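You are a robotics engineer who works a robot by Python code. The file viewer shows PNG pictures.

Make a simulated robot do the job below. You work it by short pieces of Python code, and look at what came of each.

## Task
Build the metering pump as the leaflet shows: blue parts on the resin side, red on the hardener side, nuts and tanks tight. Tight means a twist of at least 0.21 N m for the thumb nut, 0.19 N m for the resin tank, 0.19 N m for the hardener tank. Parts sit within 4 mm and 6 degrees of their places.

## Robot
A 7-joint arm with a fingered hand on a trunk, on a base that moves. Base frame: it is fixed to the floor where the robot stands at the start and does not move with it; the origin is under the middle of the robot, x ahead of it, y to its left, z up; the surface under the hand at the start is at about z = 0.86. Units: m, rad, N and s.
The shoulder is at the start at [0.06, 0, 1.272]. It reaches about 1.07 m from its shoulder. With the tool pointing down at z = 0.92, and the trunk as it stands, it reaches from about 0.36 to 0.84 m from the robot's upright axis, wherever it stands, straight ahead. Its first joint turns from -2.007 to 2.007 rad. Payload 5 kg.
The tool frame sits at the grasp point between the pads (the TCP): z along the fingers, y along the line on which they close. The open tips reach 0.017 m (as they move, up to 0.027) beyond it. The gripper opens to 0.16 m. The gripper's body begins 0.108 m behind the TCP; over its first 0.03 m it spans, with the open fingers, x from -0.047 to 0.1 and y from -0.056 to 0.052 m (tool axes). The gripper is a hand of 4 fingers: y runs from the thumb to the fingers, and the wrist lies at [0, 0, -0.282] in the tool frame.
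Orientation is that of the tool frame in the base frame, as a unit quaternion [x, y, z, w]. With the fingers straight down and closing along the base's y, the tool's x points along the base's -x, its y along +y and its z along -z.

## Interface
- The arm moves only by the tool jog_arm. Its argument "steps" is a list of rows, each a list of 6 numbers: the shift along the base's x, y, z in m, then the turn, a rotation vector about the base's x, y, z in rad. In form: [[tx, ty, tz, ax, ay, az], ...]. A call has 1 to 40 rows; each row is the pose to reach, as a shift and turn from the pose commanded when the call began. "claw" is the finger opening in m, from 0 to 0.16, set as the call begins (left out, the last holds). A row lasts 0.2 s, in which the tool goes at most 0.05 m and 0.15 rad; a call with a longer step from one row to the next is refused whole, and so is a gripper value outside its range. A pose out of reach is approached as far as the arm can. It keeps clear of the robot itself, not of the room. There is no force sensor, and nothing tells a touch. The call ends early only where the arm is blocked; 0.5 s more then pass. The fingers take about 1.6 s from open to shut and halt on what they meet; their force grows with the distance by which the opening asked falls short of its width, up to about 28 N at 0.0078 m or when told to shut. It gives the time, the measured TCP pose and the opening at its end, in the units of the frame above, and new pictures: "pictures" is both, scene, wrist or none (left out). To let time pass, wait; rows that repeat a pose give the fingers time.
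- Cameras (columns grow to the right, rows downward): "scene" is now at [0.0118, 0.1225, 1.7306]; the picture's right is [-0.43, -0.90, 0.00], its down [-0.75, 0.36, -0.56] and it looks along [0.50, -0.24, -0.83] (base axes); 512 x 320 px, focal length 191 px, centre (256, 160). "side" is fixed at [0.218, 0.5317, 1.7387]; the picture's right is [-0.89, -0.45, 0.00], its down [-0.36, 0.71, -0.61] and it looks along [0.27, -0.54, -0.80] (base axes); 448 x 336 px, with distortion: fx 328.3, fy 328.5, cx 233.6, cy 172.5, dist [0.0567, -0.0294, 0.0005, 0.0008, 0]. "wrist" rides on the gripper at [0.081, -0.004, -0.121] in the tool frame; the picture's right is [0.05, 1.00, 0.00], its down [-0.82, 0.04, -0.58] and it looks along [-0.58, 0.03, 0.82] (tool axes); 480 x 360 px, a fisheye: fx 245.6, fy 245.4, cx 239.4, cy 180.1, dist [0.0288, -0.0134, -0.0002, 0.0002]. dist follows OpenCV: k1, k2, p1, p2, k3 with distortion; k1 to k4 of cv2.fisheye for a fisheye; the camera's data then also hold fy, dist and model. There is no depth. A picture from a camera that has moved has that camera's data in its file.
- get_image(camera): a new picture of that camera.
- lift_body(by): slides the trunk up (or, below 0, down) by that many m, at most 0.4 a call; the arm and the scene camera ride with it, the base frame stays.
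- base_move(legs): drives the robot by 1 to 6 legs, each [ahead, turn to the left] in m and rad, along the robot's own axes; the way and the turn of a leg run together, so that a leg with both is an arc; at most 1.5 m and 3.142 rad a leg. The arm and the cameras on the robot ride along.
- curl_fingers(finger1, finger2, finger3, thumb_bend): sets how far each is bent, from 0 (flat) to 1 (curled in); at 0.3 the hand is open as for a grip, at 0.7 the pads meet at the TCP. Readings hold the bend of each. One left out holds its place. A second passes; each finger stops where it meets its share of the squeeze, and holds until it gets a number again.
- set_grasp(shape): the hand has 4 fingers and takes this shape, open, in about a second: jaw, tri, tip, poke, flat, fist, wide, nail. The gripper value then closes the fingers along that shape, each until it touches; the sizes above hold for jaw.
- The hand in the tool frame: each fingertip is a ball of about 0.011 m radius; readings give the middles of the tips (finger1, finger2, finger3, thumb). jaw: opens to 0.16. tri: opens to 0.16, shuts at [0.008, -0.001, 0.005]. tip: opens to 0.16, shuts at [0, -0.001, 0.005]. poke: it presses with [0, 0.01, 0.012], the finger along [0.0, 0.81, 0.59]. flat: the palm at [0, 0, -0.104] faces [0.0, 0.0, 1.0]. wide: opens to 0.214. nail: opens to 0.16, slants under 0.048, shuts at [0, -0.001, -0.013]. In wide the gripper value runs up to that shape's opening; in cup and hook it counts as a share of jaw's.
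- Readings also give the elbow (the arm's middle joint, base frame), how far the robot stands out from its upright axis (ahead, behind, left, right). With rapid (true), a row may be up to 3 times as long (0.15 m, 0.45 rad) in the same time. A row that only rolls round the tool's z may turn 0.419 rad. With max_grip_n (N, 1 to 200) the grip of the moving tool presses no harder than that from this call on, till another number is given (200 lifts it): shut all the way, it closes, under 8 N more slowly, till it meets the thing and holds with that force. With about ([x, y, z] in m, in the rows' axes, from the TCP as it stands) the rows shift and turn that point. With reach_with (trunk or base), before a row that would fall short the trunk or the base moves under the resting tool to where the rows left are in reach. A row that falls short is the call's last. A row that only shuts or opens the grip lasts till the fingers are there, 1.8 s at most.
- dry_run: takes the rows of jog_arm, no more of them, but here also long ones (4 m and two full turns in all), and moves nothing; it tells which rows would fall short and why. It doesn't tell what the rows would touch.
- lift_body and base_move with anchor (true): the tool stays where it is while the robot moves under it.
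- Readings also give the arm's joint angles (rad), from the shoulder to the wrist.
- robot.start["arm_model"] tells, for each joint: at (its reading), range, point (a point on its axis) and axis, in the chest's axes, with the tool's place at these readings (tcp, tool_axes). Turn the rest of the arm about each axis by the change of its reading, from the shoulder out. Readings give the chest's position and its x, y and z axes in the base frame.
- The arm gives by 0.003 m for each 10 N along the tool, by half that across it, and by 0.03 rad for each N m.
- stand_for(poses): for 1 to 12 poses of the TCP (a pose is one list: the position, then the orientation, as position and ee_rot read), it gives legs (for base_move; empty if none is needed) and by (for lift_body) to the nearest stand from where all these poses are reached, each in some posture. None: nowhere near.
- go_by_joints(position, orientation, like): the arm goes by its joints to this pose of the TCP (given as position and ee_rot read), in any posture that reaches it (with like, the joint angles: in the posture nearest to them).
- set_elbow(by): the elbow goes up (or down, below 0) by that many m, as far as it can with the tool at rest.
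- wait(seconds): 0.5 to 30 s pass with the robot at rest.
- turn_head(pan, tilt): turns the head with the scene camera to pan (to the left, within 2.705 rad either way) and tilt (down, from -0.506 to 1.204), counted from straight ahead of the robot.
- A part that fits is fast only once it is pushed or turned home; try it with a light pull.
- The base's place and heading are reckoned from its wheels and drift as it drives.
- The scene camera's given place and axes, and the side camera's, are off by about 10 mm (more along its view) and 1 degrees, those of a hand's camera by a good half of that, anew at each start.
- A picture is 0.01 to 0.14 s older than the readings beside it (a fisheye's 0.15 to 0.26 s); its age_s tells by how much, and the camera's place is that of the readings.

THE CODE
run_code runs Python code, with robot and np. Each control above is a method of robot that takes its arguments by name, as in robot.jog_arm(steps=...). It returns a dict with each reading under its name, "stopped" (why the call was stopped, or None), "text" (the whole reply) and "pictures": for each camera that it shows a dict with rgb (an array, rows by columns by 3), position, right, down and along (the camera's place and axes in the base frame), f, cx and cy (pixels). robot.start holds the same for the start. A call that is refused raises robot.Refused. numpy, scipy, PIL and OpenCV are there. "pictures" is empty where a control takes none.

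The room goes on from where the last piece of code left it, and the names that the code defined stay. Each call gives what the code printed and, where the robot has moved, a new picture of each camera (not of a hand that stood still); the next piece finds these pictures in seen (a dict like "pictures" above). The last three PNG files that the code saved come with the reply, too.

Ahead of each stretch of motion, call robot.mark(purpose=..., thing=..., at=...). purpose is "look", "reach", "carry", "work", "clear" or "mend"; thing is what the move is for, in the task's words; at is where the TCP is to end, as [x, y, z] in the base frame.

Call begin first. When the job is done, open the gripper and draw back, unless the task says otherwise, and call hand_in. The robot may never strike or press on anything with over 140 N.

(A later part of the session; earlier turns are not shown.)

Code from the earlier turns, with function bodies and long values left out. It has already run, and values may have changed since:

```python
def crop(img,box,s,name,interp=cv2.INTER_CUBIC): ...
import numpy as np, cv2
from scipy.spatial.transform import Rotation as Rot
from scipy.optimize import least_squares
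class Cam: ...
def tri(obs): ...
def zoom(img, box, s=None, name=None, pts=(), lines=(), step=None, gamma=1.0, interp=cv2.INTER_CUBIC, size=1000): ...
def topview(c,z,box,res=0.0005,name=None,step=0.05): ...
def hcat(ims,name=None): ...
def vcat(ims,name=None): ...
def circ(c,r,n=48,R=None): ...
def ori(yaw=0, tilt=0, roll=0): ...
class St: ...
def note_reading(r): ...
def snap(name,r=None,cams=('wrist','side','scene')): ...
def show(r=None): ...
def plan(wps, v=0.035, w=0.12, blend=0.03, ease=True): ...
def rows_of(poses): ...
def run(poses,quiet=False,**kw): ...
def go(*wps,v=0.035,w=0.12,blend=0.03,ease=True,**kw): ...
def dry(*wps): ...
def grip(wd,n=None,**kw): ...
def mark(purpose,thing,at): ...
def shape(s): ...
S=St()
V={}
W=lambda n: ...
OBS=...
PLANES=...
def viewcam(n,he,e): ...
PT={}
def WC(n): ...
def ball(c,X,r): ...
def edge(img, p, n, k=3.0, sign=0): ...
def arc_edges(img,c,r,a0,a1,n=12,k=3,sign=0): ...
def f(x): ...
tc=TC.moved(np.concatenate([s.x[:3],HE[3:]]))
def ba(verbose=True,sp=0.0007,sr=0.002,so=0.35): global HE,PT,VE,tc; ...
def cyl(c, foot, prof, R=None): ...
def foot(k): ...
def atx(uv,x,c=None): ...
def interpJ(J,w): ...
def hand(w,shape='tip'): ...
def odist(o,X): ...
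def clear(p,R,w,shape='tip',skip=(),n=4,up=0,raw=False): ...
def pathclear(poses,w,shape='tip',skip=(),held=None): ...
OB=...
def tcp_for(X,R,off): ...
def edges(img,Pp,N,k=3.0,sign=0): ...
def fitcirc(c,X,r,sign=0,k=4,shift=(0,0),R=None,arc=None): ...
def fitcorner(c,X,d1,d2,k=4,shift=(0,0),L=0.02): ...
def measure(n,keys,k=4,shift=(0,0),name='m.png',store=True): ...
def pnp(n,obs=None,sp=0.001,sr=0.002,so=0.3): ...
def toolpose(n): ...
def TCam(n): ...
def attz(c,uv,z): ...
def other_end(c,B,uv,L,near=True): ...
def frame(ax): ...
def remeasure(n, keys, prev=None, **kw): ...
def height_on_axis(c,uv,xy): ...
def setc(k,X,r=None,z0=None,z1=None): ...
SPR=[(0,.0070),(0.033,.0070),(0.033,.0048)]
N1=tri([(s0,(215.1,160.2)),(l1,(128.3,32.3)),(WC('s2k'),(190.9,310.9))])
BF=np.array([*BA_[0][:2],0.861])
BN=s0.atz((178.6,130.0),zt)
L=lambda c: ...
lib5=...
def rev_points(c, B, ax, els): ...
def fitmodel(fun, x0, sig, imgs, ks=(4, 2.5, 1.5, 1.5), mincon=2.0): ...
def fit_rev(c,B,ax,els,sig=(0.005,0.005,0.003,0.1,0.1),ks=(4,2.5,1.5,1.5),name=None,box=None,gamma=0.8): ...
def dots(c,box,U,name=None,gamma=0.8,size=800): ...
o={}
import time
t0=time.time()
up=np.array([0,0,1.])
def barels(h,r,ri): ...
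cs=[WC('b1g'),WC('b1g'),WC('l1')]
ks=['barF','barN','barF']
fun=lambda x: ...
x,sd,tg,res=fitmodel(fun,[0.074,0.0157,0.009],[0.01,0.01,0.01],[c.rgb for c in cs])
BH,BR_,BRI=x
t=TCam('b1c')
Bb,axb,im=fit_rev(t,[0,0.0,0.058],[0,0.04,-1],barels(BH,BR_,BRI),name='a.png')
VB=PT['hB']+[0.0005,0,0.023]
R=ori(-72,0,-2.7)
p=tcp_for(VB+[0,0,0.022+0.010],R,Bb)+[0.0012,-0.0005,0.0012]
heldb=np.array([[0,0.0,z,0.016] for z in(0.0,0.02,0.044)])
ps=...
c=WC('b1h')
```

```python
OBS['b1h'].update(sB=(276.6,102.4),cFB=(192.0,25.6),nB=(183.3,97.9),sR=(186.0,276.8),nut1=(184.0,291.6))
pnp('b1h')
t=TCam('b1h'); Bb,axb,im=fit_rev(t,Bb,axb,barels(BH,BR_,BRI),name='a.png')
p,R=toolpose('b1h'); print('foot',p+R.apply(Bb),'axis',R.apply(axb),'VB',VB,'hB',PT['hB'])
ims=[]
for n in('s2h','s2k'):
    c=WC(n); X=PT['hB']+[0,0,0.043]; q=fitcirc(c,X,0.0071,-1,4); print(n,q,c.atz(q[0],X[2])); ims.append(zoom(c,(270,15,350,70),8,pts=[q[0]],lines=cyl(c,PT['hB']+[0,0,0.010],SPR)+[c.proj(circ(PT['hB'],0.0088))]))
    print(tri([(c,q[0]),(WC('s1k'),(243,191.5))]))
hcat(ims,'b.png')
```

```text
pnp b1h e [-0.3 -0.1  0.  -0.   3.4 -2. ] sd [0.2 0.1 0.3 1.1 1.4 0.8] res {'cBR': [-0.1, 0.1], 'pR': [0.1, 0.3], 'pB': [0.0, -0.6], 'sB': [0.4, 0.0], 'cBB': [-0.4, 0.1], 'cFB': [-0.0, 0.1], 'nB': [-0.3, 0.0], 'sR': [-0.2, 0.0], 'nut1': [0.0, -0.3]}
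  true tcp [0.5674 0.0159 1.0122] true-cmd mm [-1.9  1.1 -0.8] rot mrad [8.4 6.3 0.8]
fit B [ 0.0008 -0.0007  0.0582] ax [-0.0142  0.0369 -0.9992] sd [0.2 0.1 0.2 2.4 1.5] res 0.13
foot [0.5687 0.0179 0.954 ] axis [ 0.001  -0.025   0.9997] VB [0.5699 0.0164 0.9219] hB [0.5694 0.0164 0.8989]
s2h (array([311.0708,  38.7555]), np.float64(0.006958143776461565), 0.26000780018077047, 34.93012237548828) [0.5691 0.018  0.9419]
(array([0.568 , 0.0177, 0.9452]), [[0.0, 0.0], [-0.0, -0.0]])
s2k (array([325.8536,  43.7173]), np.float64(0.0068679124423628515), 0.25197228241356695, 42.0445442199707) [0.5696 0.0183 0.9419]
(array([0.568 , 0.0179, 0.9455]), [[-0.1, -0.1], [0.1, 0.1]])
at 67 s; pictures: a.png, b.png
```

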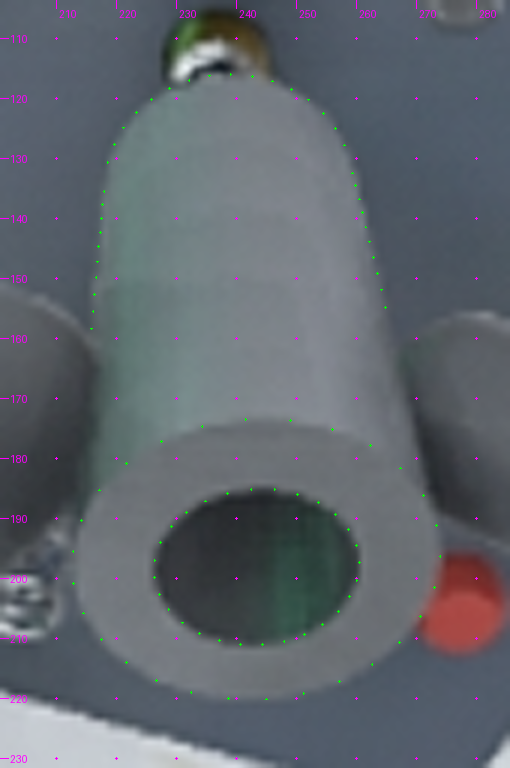

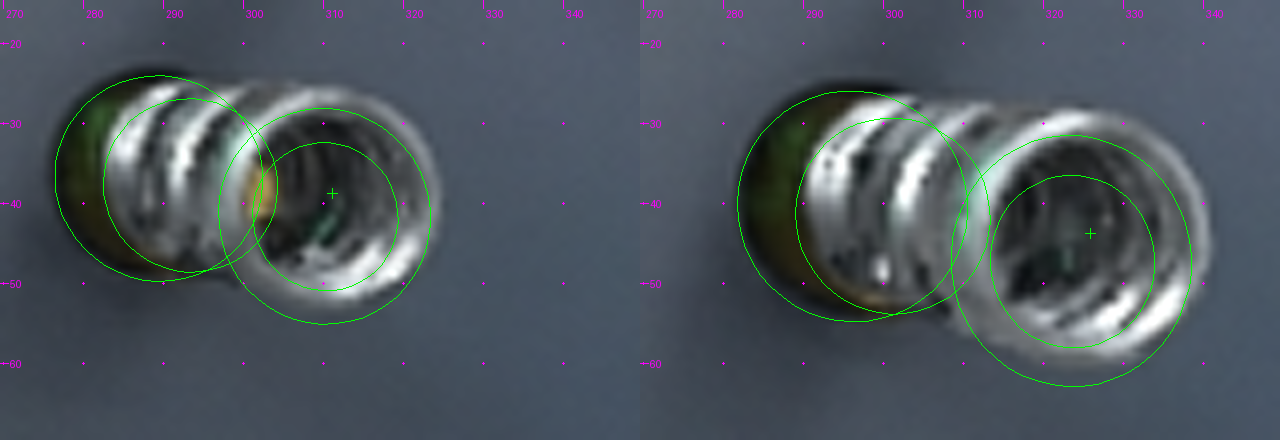

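```python
def aim(n,B,target,ax=None,gain=1.0,yaw=0):
    p,R=toolpose(n); dR=Rot.identity()
    if ax is not None:
        a=R.apply(ax); dR=Rot.from_rotvec(np.cross(a,up)*gain)
    dR=Rot.from_euler('z',yaw,degrees=True)*dR
    pn=np.asarray(target,float)-(dR*R).apply(B)
    return V[n]['cp']+(pn-p),dR*V[n]['cR']
w1=aim('b1h',Bb,[0.5687,0.0178,0.937],axb,0.7); w2=aim('b1h',Bb,[0.5692,0.0167,0.914],axb,0.7)
go(w1,w2,v=0.006,blend=0.003)
v=snap('b1i'); remeasure('b1i',['cBR','pB','sB','cBB','pR'],'b1h',name='b.png',k=5)
t=TCam('b1i'); Bb,axb,im=fit_rev(t,Bb,axb,barels(BH,BR_,BRI),name='a.png')
p,R=toolpose('b1i'); print('foot',p+R.apply(Bb),'axis',R.apply(axb))
```

```text
t=69.1 stop None p [0.5683 0.0141 0.973 ] err mm [-1.4 -0.6  0. ] rot err mrad [3.9 2.7 3.7] w 0.0282 bend [0.24, 0.64, 0.27, 0.63]
   tips [[0.0303, 0.0965, 0.0039], [0.0005, 0.0229, 0.0057], [-0.0299, 0.0945, 0.0039], [-0.0004, -0.0265, 0.0036]] J [0.22, 0.634, 0.3, 1.97, -0.506, 0.628, -0.164] chest [0.0001, 0.0017, 1.2734]
cBR [279.9 257.8] d [-0.9  0.5] r 0.0000 res 0.07 con 68
pB [333.1 165.6] d [ 2.8 -0.3] r 0.0049 res 0.64 con 13
sB [296.3 127.1] d [-1.1 -0.3] r 0.0037 res 0.39 con 16
cBB [387.2 122.2] d [-0.6  0.8] r 0.0000 res 0.05 con 78
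pR [283.7 228. ] d [-1.   0.7] r 0.0079 res 0.08 con 17
pnp b1i e [ 0.5 -0.2 -0.6  1.1  3.1  0.6] sd [0.3 0.2 0.5 1.4 1.7 1.3] res {'cBR': [0.1, -0.0], 'pB': [-3.4, 0.6], 'sB': [0.2, 0.1], 'cBB': [0.2, -0.6], 'pR': [0.2, -0.3]}
  true tcp [0.5683 0.0131 0.9723] true-cmd mm [-1.4 -1.7 -0.7] rot mrad [5.8 4.4 2.9]
fit B [ 0.0007 -0.0005  0.0583] ax [-0.0137  0.0343 -0.9993] sd [0.2 0.1 0.2 2.4 1.6] res 0.11
foot [0.57   0.0137 0.914 ] axis [-0.0043 -0.0053  1.    ]
at 69 s; pictures: scene, wrist, side, b.png, a.png
```

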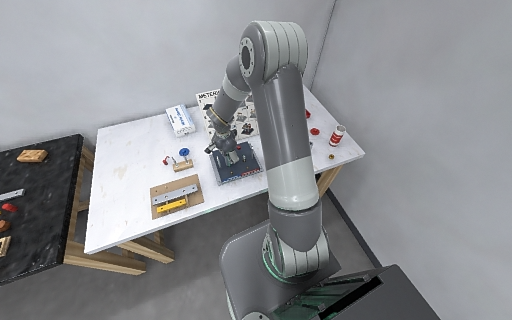

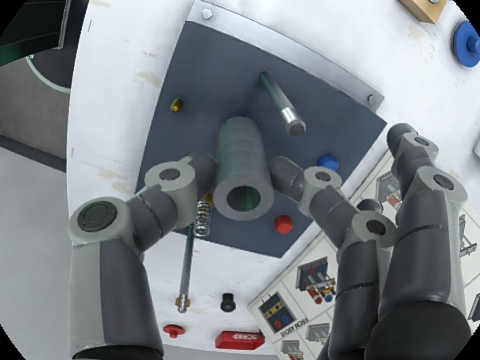

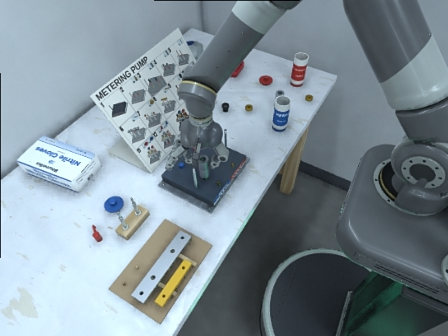

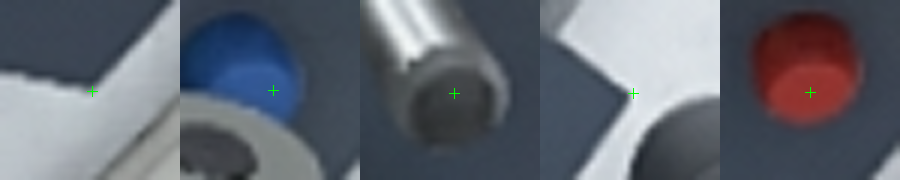

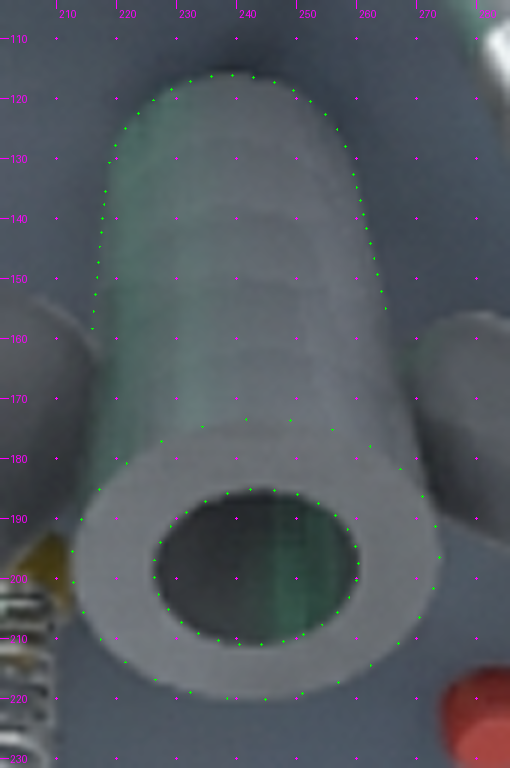

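```python
del OBS['b1i']['pB']; pnp('b1i')
w1=aim('b1i',Bb,[0.5696,0.0162,0.9115])
go(w1,v=0.003,ease=False)
v=snap('b1j'); remeasure('b1j',['cBR','sB','cBB','pR'],'b1i',name='b.png',k=5)
t=TCam('b1j'); Bb,axb,im=fit_rev(t,Bb,axb,barels(BH,BR_,BRI),name=None)
p,R=toolpose('b1j'); print('foot',p+R.apply(Bb),'axis',R.apply(axb))
```

```text
pnp b1i e [ 0.5 -0.1 -0.5  2.1  2.8  1.2] sd [0.3 0.2 0.5 1.4 1.6 1.2] res {'cBR': [-0.1, 0.1], 'sB': [0.1, 0.2], 'cBB': [-0.0, -0.4], 'pR': [0.0, -0.2]}
  true tcp [0.5682 0.0132 0.9724] true-cmd mm [-1.4 -1.5 -0.6] rot mrad [6.8 4.1 3.5]
t=69.9 stop None p [0.5691 0.0176 0.9712] err mm [-0.2  0.6  0.8] rot err mrad [3.9 2.7 3.7] w 0.0282 bend [0.24, 0.64, 0.27, 0.63]
   tips [[0.0303, 0.0965, 0.0039], [0.0005, 0.0229, 0.0057], [-0.0299, 0.0945, 0.0039], [-0.0004, -0.0265, 0.0036]] J [0.213, 0.637, 0.297, 1.97, -0.506, 0.623, -0.154] chest [-0.0001, 0.0018, 1.2734]
cBR [279.3 259.9] d [-0.2  0.1] r 0.0000 res 0.05 con 74
sB [294.9 135.6] d [-0.5  2.3] r 0.0028 res 0.16 con 19
cBB [387.2 124.7] d [-0.3  0.2] r 0.0000 res 0.07 con 76
pR [283.3 230.3] d [0.  0.1] r 0.0078 res 0.10 con 20
pnp b1j e [ 0.3  0.7 -0.7 -0.   0.3 -0.5] sd [0.2 0.2 0.5 1.3 1.4 1.2] res {'cBR': [0.1, -0.1], 'sB': [0.0, -0.0], 'cBB': [-0.0, 0.1], 'pR': [-0.1, 0.1]}
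  true tcp [0.568  0.0158 0.9705] true-cmd mm [-1.3 -1.2  0.1] rot mrad [3.8 3.3 2.5]
fit B [ 0.0007 -0.0004  0.0583] ax [-0.0128  0.0334 -0.9994] sd [0.2 0.1 0.2 2.5 1.7] res 0.13
foot [0.5699 0.0164 0.9122] axis [-0.0065 -0.0027  1.    ]
at 70 s; pictures: scene, wrist, side, b.png
```

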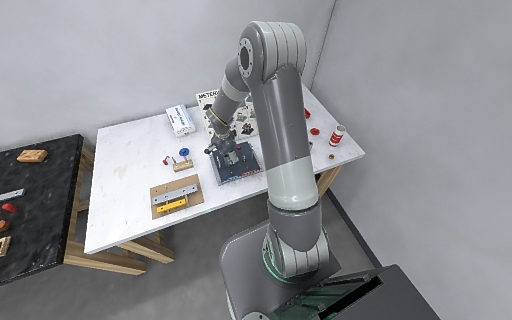

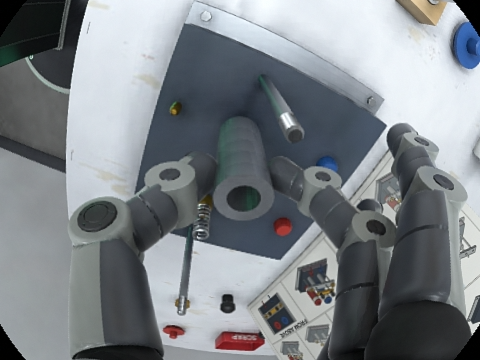

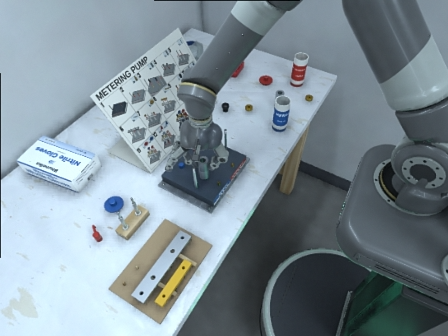

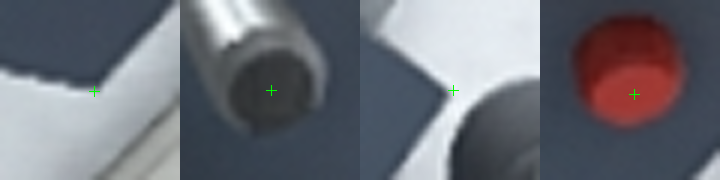

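```python
w1=aim('b1j',Bb,[0.5694,0.0164,0.8984])
go(w1,v=0.004,ease=False)
v=snap('b1k'); remeasure('b1k',['cBR','sB','cBB','pR'],'b1j',name=None,k=5)
t=TCam('b1k'); Bb,axb,im=fit_rev(t,Bb,axb,barels(BH,BR_,BRI),name='a.png')
p,R=toolpose('b1k'); print('foot',p+R.apply(Bb),'axis',R.apply(axb))
```

```text
t=71.1 stop None p [0.5684 0.0174 0.9564] err mm [-0.4  0.4 -0.2] rot err mrad [5.5 1.6 3.8] w 0.0283 bend [0.24, 0.64, 0.27, 0.63]
   tips [[0.0303, 0.0965, 0.0039], [0.0005, 0.0229, 0.0057], [-0.0299, 0.0945, 0.0039], [0.0, -0.0261, 0.003]] J [0.202, 0.665, 0.283, 1.969, -0.511, 0.592, -0.136] chest [-0.0003, 0.0017, 1.2734]
cBR [280.7 268.8] d [-0.7 -0.8] r 0.0000 res 0.06 con 75
sB [305.3 158. ] d [-1.6  0.4] r 0.0041 res 0.50 con 23
cBB [395.  131.5] d [-0.1 -1.7] r 0.0000 res 0.35 con 54
pR [285.  240.5] d [-0.9 -1. ] r 0.0080 res 0.06 con 20
pnp b1k e [ 1.3  0.4 -1.1 -5.2 -3.1 -1.5] sd [0.3 0.3 0.5 1.5 1.7 1.3] res {'cBR': [0.1, -0.1], 'sB': [-0.0, -0.3], 'cBB': [-0.2, 0.7], 'pR': [0.2, 0.3]}
  true tcp [0.5675 0.0167 0.9558] true-cmd mm [-1.3 -0.3 -0.8] rot mrad [ 1.3 -1.7  2.8]
fit B [ 0.0003 -0.0003  0.0583] ax [-0.0099  0.0329 -0.9994] sd [0.2 0.1 0.2 3.  1.9] res 0.13
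foot [0.5699 0.0168 0.8975] axis [-0.0129  0.0023  0.9999]
at 71 s; pictures: scene, wrist, side, a.png
```

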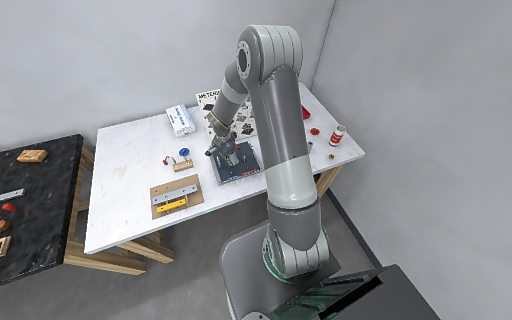

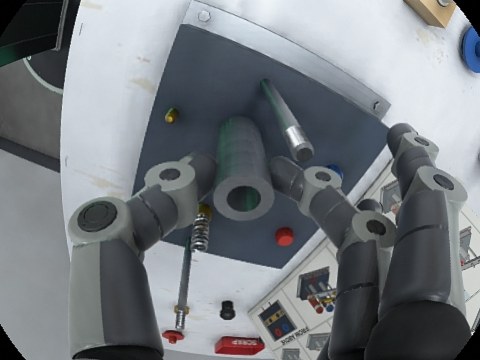

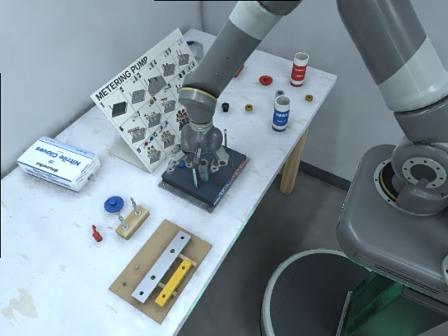

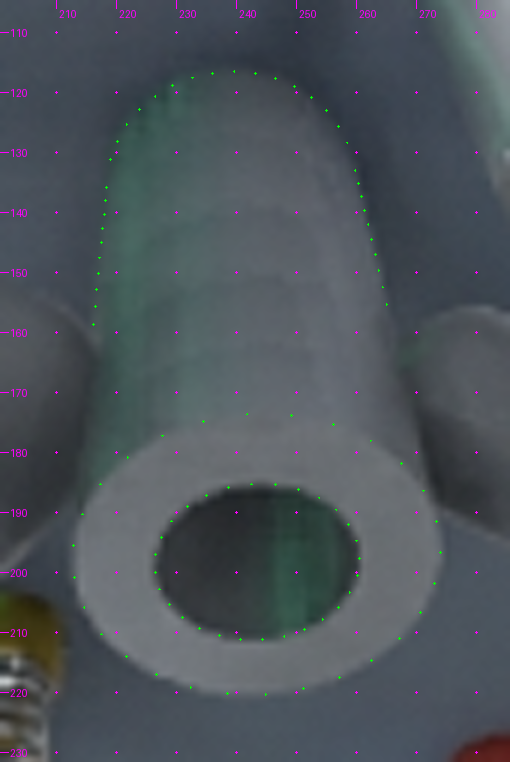

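```python
mark('clear','barrel',S.cp)
grip(0.046)
snap('b1r')
setc('barB',PT['hB'],0.016,0.89,0.974)
BN=PT['barN']-up*BH
R=ori(-75,0,-2.0); p=tcp_for(BN+[0,0,0.056],R,[0,0.0003,0.0045])+[0.001,-0.001,0.001]
print(clear(p,R,0.046,skip=('barN',),n=5,up=0.06))
ps=plan([(S.cp+[0,0,0.085],None),([0.555,-0.28,1.04],R),(p+[0.003,0.008,0.105],R),(p+[0,0,0.04],R),(p,R)],v=0.038,blend=0.025)
print(pathclear(ps,0.046,skip=('barN',)))
mark('reach','barrel',p)
run(ps)
v=snap('b2g'); c=WC('b2g')
t=TCam('b2g'); Bb,axb,im=fit_rev(t,[0,0,0.0605],[0,0.035,-1],barels(BH,BR_,BRI),name='a.png',ks=(6,4,2.5,1.5),box=(170,100,310,230))
print('axis at the tips',Bb+axb*(Bb[2]-0.0045))
```

```text
t=72.6 stop None p [0.5681 0.0173 0.956 ] err mm [-0.7  0.3 -0.6] rot err mrad [5.6 1.5 1. ] w 0.0438 bend [0.05, 0.59, 0.03, 0.59]
   tips [[0.0297, 0.12, -0.0109], [0.0006, 0.0329, 0.0066], [-0.0302, 0.124, -0.0135], [-0.0001, -0.0344, 0.0036]] J [0.202, 0.665, 0.283, 1.97, -0.511, 0.59, -0.134] chest [-0.0001, 0.0018, 1.2734]
table/th_tip 42 tankB/cam 44 nut1/f1_tip 52 knob1/f1_tip 73 nut2/th_tip 87
barB/f2_tip@0 4 spB/f2_tip@0 18 studB/f2_tip@0 29 tankB/th_tip@12 34 studR/f2_tip@6 36 of 19 rows
t=76.8 stop None p [ 0.4959 -0.4357  0.9191] err mm [-2.6 -1.1 -0. ] rot err mrad [-1.4 -2.4 -0.8] w 0.0438 bend [0.02, 0.59, 0.02, 0.59]
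   tips [[0.0301, 0.1236, -0.013], [0.0006, 0.0329, 0.0066], [-0.0299, 0.1238, -0.0157], [-0.0001, -0.0344, 0.0036]] J [0.965, 0.925, 0.236, 1.541, -0.456, 0.799, -1.101] chest [-0.0002, 0.0015, 1.2731]
fit B [0.0014 0.0017 0.0621] ax [ 0.0039  0.0382 -0.9993] sd [0.2 0.1 0.3 2.1 1.7] res 0.10
axis at the tips [0.0016 0.0039 0.0045]
at 77 s; pictures: scene, wrist, side, a.png
```

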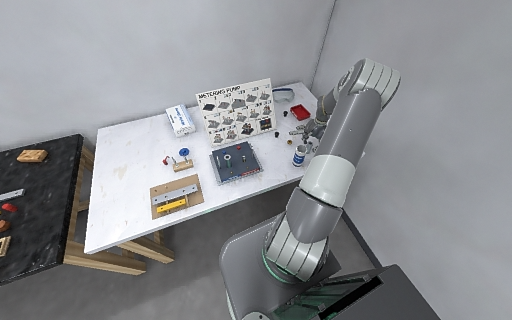

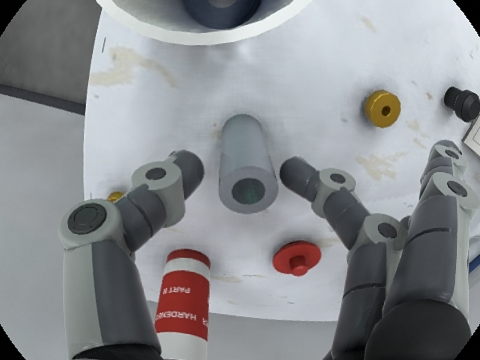

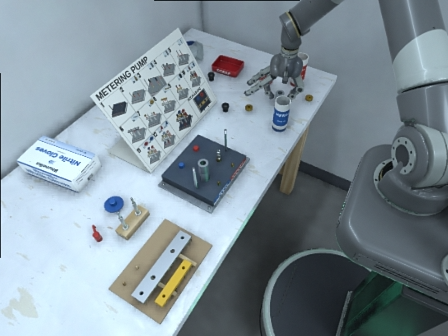

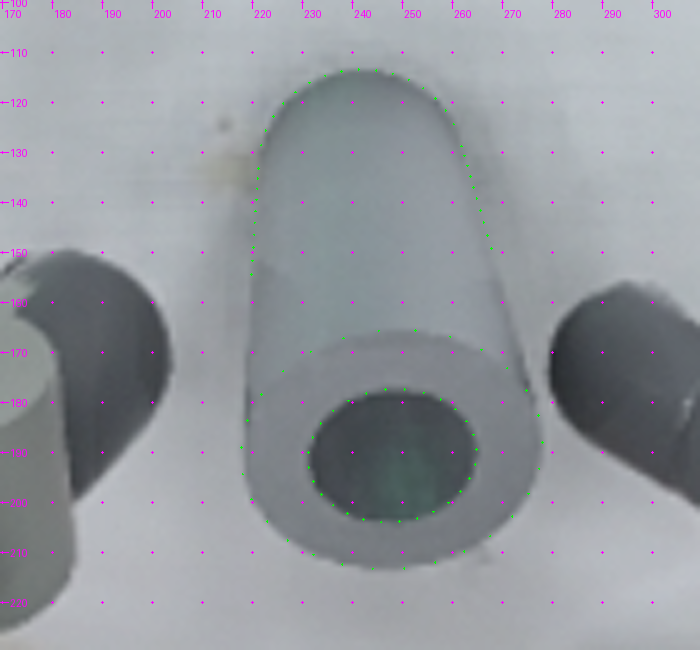

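```python
run([(S.cp+S.cR.apply([0.0014,0.0025,0]),S.cR)],quiet=True)
grip(0.024,12)
v=snap('b2c'); t=TCam('b2c'); Bb,axb,im=fit_rev(t,[0,0,0.060],[0,0.035,-1],barels(BH,BR_,BRI),name=None,ks=(6,4,2.5,1.5))
remeasure('b1r',['cBR','sB','cBB','pR'],'b1k',name=None,k=4)
ims=[]
for n in('s2k','b1h','b1j','b1r'):
    c=WC(n); X=PT['hR']+[0,0,0.044]; u=c.proj(X); ims.append(zoom(c,(u[0]-16,u[1]-30,u[0]+16,u[1]+16),10,lines=cyl(c,PT['hR']+[0,0,0.011],SPR),gamma=0.7))
hcat(ims,'a.png')
```

```text
t=78.6 stop None p [ 0.4991 -0.4335  0.9187] err mm [-1.5 -0.9 -0.5] rot err mrad [-1.5 -2.4  2. ] w 0.0274 bend [0.13, 0.64, 0.13, 0.63]
   tips [[0.0303, 0.1111, -0.0039], [-0.0007, 0.0221, 0.0059], [-0.031, 0.1117, -0.0047], [-0.0011, -0.0261, 0.0053]] J [0.958, 0.927, 0.236, 1.539, -0.456, 0.798, -1.096] chest [-0.0001, 0.0015, 1.273]
fit B [ 0.0008 -0.0023  0.0588] ax [-0.0107  0.0485 -0.9988] sd [0.2 0.1 0.2 2.3 1.6] res 0.11
cBR [281.7 269.6] d [0.8 0.6] r 0.0000 res 0.05 con 76
sB [307.5 156.9] d [ 2.4 -0.2] r 0.0029 res 0.08 con 22
cBB [396.2 132.4] d [1.1 0.3] r 0.0000 res 0.10 con 83
pR [286.3 241.5] d [1.  0.5] r 0.0079 res 0.12 con 21
pnp b1r e [ 0.4  0.2 -1.2 -2.1 -0.2 -1.3] sd [0.3 0.2 0.4 1.3 1.3 1.2] res {'cBR': [0.1, -0.0], 'sB': [0.0, -0.1], 'cBB': [-0.2, 0.2], 'pR': [-0.0, 0.1]}
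  true tcp [0.5669 0.0161 0.9553] true-cmd mm [-1.9 -0.9 -1.2] rot mrad [5.1 2.5 2.5]
at 79 s; pictures: scene, wrist, side, a.png
```

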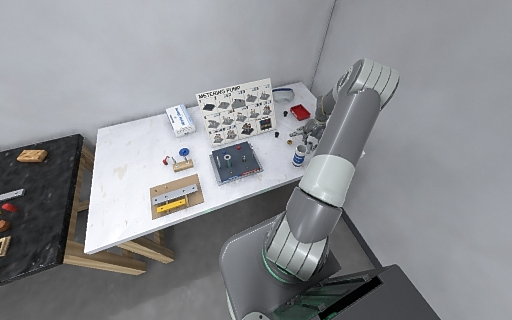

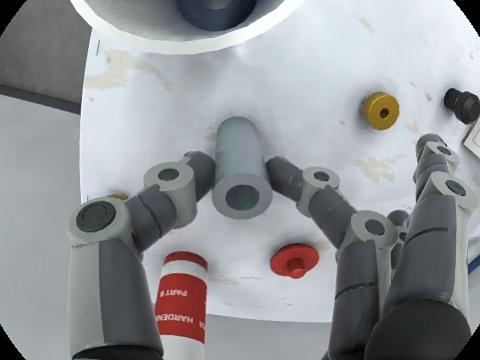

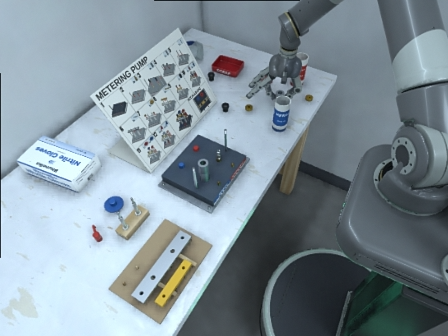

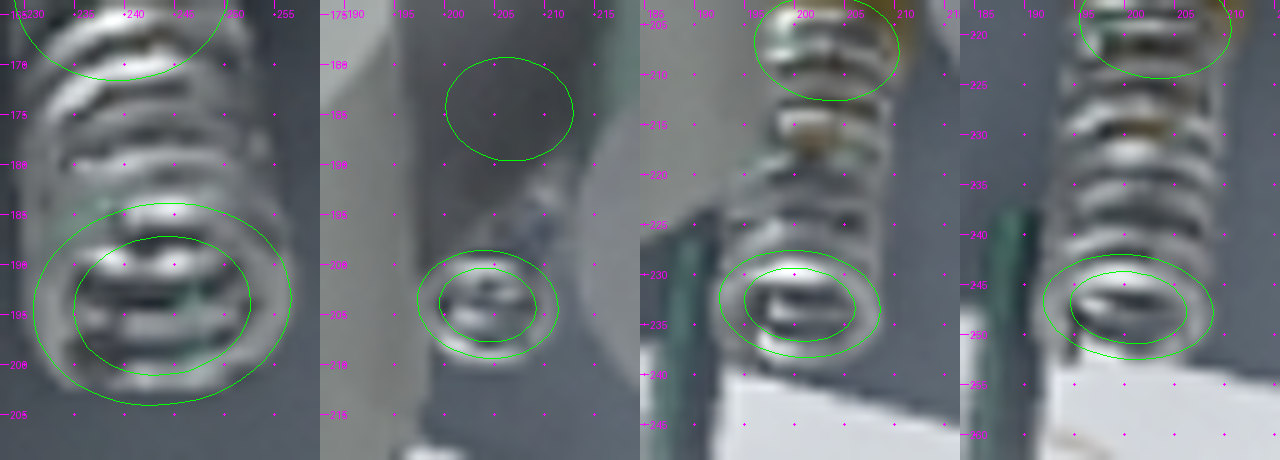

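```python
def upright(yaw,ax):
    R=ori(yaw); a=R.apply(ax); return Rot.from_rotvec(np.cross(a,up))*R
del OB['barN']
R=Rot.from_rotvec([-0.003,-0.002,0])*upright(-72,axb); p=tcp_for(PT['hR']+[0,0,0.044+0.009],R,Bb)+[0.0012,-0.0003,0.001]
ps=plan([(S.cp+[0,0,0.12],None),([0.535,-0.33,1.08],R),([p[0]-0.003,p[1]-0.015,1.088],R),(p+[0,0,0.035],R),(p,R)],v=0.034,blend=0.02)
print(pathclear(ps[1:],0.03,held=heldb))
mark('carry','barrel',p-[0,0,0.055])
run(ps)
v=snap('b2h')
measure('b2h',['cBR','pR','pB','cBB','cFR','sB'],k=4,name='b.png'); c=WC('b2h')
zoom(c,(120,0,440,300),4,'c.png',pts=[c.proj(PT[k]) for k in PT if k[0] in 'chpns'],gamma=0.7)
```

```text
spR/held@17 9 studR/held@15 24 vRs/held@17 30 table/held@0 33 vR/held@17 42 of 18 rows
t=82.8 stop None p [ 0.563  -0.067   1.0108] err mm [-1.8  0.5 -0.9] rot err mrad [4.4 2.4 4.1] w 0.027 bend [0.26, 0.64, 0.27, 0.63]
   tips [[0.0307, 0.0947, 0.0057], [-0.0007, 0.0221, 0.0059], [-0.0297, 0.094, 0.0048], [-0.0011, -0.0261, 0.0053]] J [0.428, 0.557, 0.344, 1.976, -0.475, 0.705, -0.398] chest [0.0, 0.0017, 1.2728]
cBR [314.5 193. ] d [ 7.9 -1.7] r 0.0000 res 1.00 con 3
pR [314.2 148.9] d [-0.4 -0.3] r 0.0079 res 0.10 con 20
pB [357.4  79.9] d [-0.9  0.9] r 0.0077 res 0.09 con 20
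cBB [403.8  45.4] d [-0.7  0.2] r 0.0000 res 0.04 con 89
cFR [149.9 141.5] d [-0.7  0.2] r 0.0000 res 0.16 con 44
at 83 s; pictures: scene, wrist, side, b.png, c.png
```

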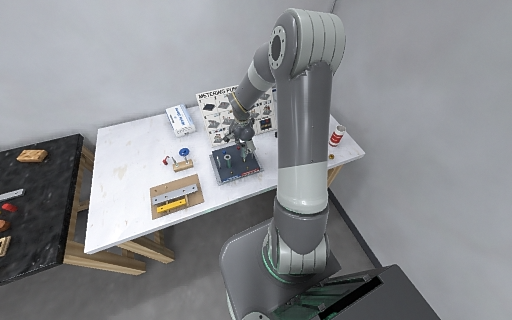

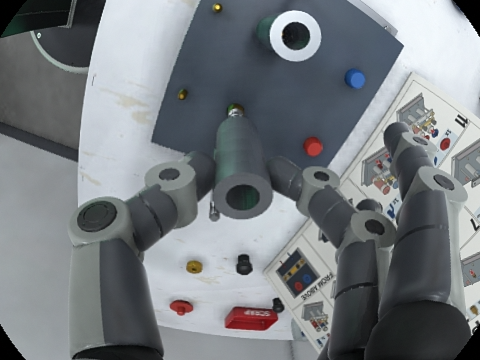

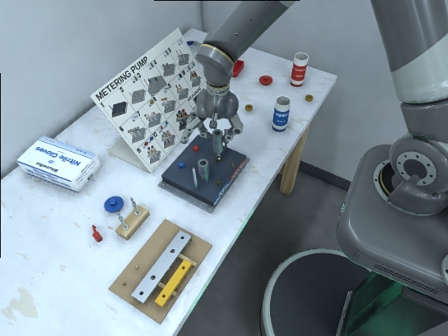

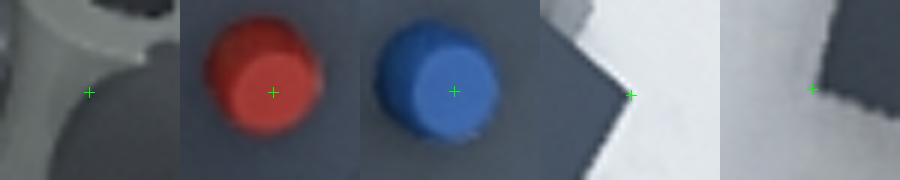

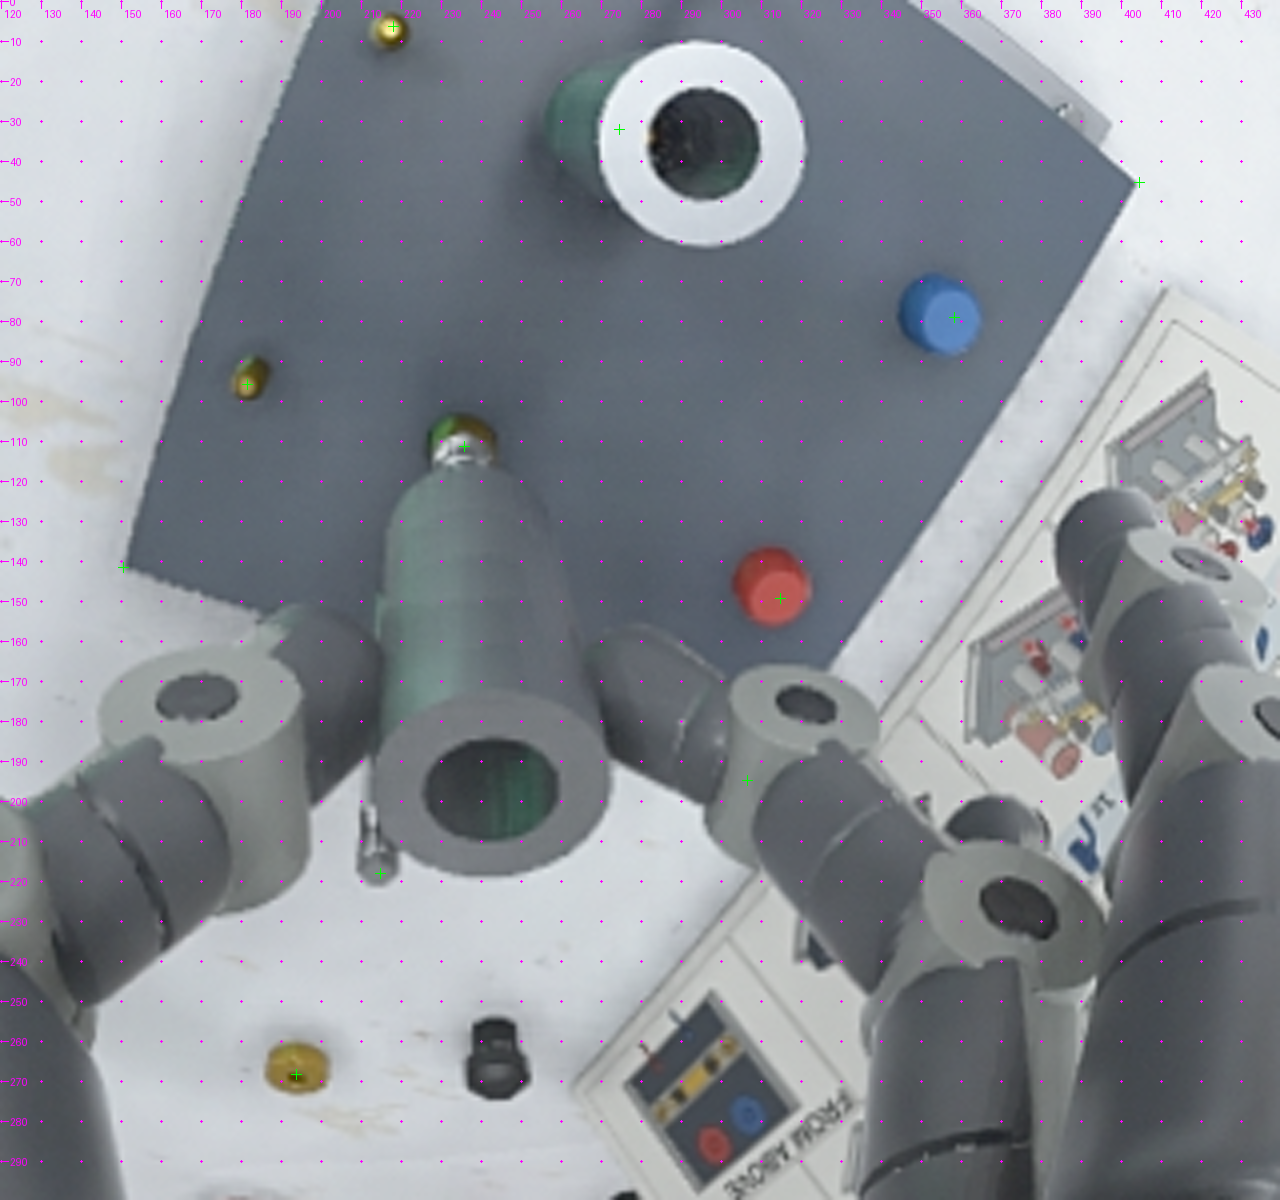

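```python
del OBS['b2h']['cBR']; OBS['b2h'].update(nR=(181.0,96.2),nB=(216.8,6.7),sR=(214.0,217.7),nut1=(193.5,268.7))
pnp('b2h')
t=TCam('b2h'); Bb,axb,im=fit_rev(t,Bb,axb,barels(BH,BR_,BRI),name='a.png')
p,R=toolpose('b2h'); print('foot',p+R.apply(Bb),'axis',R.apply(axb),'hR',PT['hR'])
BBw,axw,im=fit_rev(WC('b2h'),PT['hB'],up,[('top',BH,BRI),('top',BH,BR_)],sig=(.005,.005,.003,.001,.001)); print(BBw-PT['hB'])
```

```text
pnp b2h e [ 0.5  0.5  0.3  1.3  0.4 -0.3] sd [0.2 0.2 0.2 1.4 1.4 0.9] res {'pR': [-0.3, 0.4], 'pB': [0.1, -0.7], 'cBB': [-0.1, -0.1], 'cFR': [0.2, 0.1], 'nR': [-0.1, -0.1], 'nB': [0.4, 0.1], 'sR': [-0.0, 0.3], 'nut1': [-0.1, -0.2]}
  true tcp [ 0.5635 -0.0675  1.0117] true-cmd mm [-1.4  0.   0. ] rot mrad [7.3 3.8 6.2]
fit B [ 0.0009 -0.0019  0.0589] ax [-0.0131  0.0462 -0.9988] sd [0.2 0.1 0.3 2.9 2. ] res 0.13
foot [ 0.5642 -0.0666  0.9528] axis [ 0.0004 -0.0073  1.    ] hR [ 0.5643 -0.0671  0.8988]
fit B [0.5692 0.0172 0.8986] ax [0. 0. 1.] sd [0.1 0.1 0.4 1.  1. ] res 0.11
[-0.0002  0.0008 -0.0003]
at 83 s; pictures: a.png
```

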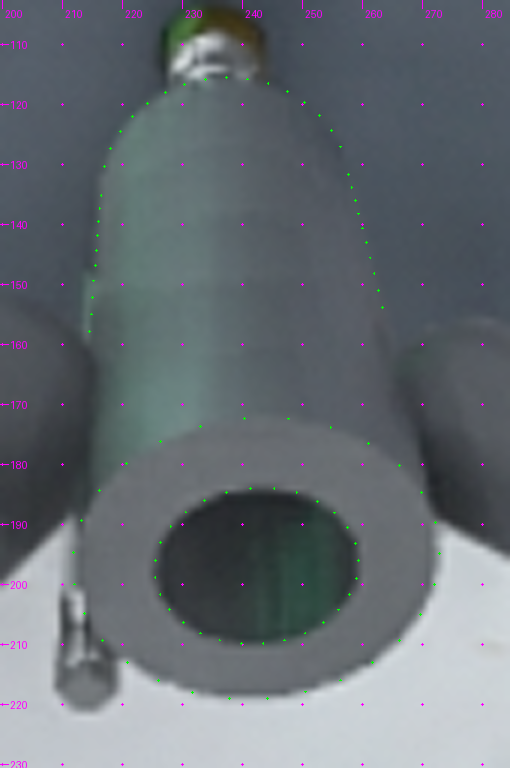

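```python
go(aim('b2h',Bb,[0.5642,-0.0668,0.913]),v=0.006)
v=snap('b2i'); remeasure('b2i',['pR','pB','cBB','cFR'],'b2h',name='b.png',k=5)
t=TCam('b2i'); Bb,axb,im=fit_rev(t,Bb,axb,barels(BH,BR_,BRI),name=None)
p,R=toolpose('b2i'); print('foot',p+R.apply(Bb),'axis',R.apply(axb))
```

```text
t=85.1 stop None p [ 0.5648 -0.0668  0.9712] err mm [-0.   0.8 -0.7] rot err mrad [4.4 2.4 4.1] w 0.027 bend [0.26, 0.64, 0.27, 0.63]
   tips [[0.0307, 0.0947, 0.0057], [-0.0007, 0.0221, 0.0059], [-0.0297, 0.094, 0.0048], [-0.0011, -0.0261, 0.0053]] J [0.396, 0.634, 0.305, 1.977, -0.487, 0.613, -0.342] chest [0.0, 0.0018, 1.2728]
pR [322.3 173.5] d [-3.6  2. ] r 0.0076 res 0.57 con 37
pB [379.4  92. ] d [0.8 0. ] r 0.0078 res 0.05 con 21
cBB [429.1  52.7] d [ 0.8 -0.4] r 0.0000 res 0.03 con 101
cFR [139.  161.6] d [ 0.9 -1. ] r 0.0000 res 0.13 con 54
pnp b2i e [ 0.5  0.4  0.4 -1.7  2.6  0.7] sd [0.4 0.3 0.4 2.  2.2 1.4] res {'pR': [3.8, -2.1], 'pB': [-0.3, 0.0], 'cBB': [-0.1, 0.5], 'cFR': [-0.6, 0.4]}
  true tcp [ 0.5638 -0.067   0.9709] true-cmd mm [-1.   0.7 -1. ] rot mrad [5.9 3.4 8. ]
fit B [ 0.0007 -0.002   0.059 ] ax [-0.0116  0.0477 -0.9988] sd [0.2 0.1 0.3 2.4 2. ] res 0.13
foot [ 0.5645 -0.0664  0.9119] axis [ 0.0009 -0.0041  1.    ]
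at 85 s; pictures: scene, wrist, side, b.png
```

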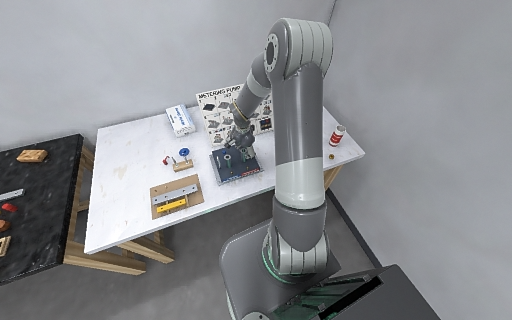

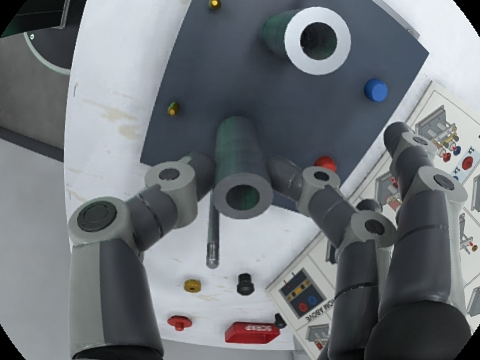

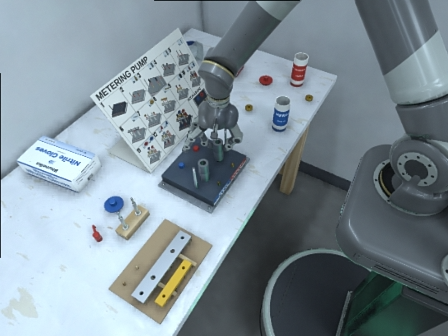

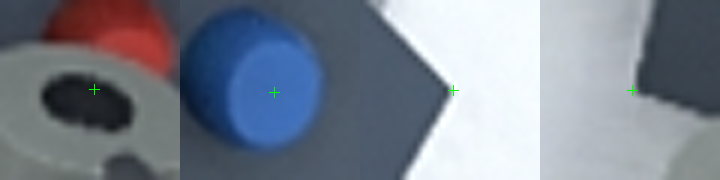

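```python
del OBS['b2i']['pR']; pnp('b2i')
go(aim('b2i',Bb,[0.5643,-0.067,0.8986]),v=0.004,ease=False)
v=snap('b2k'); remeasure('b2k',['pB','cBB','cFR'],'b2i',name=None,k=5)
t=TCam('b2k'); Bb,axb,im=fit_rev(t,Bb,axb,barels(BH,BR_,BRI),name=None)
p,R=toolpose('b2k'); print('foot',p+R.apply(Bb),'axis',R.apply(axb))
hcat([zoom(WC('v1'),(195,200,280,295),7),zoom(WC('v2g'),(160,260,270,360),6)],'a.png')
hcat([zoom(WC('v1g'),(215,255,325,360),6),zoom(WC('s1g'),(185,265,270,360),6)],'b.png')
```

```text
pnp b2i e [-0.1 -0.1  0.6 -0.7  0.6  0.5] sd [0.3 0.3 0.3 1.9 1.9 1.3] res {'pB': [0.1, -0.4], 'cBB': [-0.1, 0.3], 'cFR': [-0.0, 0.2]}
  true tcp [ 0.5632 -0.0675  0.9711] true-cmd mm [-1.6  0.2 -0.8] rot mrad [6.9 1.4 7.8]
t=86.1 stop None p [ 0.5647 -0.0661  0.9588] err mm [-0.4  1.7  0.4] rot err mrad [4.4 2.4 4.1] w 0.0274 bend [0.26, 0.64, 0.27, 0.63]
   tips [[0.0307, 0.0947, 0.0057], [-0.0007, 0.0221, 0.0059], [-0.0297, 0.094, 0.0048], [-0.0011, -0.0261, 0.0053]] J [0.394, 0.665, 0.305, 1.972, -0.51, 0.586, -0.311] chest [0.0011, 0.0002, 1.272]
pB [386.8  96.4] d [0.1 0.7] r 0.0077 res 0.12 con 19
cBB [437.3  55.5] d [-0.4  0.6] r 0.0000 res 0.04 con 99
cFR [135.1 168.3] d [ 1.8 -0.9] r 0.0000 res 0.16 con 55
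pnp b2k e [-1.3 -0.1  2.1 -0.6  0.9  1.9] sd [0.3 0.3 0.3 1.9 1.9 1.3] res {'pB': [-0.1, -0.3], 'cBB': [0.1, 0.1], 'cFR': [-0.1, 0.3]}
  true tcp [ 0.5637 -0.0672  0.9596] true-cmd mm [-1.4  0.5  1.1] rot mrad [5.6 4.  7.3]
fit B [ 0.0008 -0.0019  0.0589] ax [-0.012   0.0468 -0.9988] sd [0.3 0.2 0.3 2.7 2.3] res 0.12
foot [ 0.5644 -0.0666  0.9006] axis [ 0.0008 -0.0044  1.    ]
at 86 s; pictures: scene, wrist, side, a.png, b.png
```

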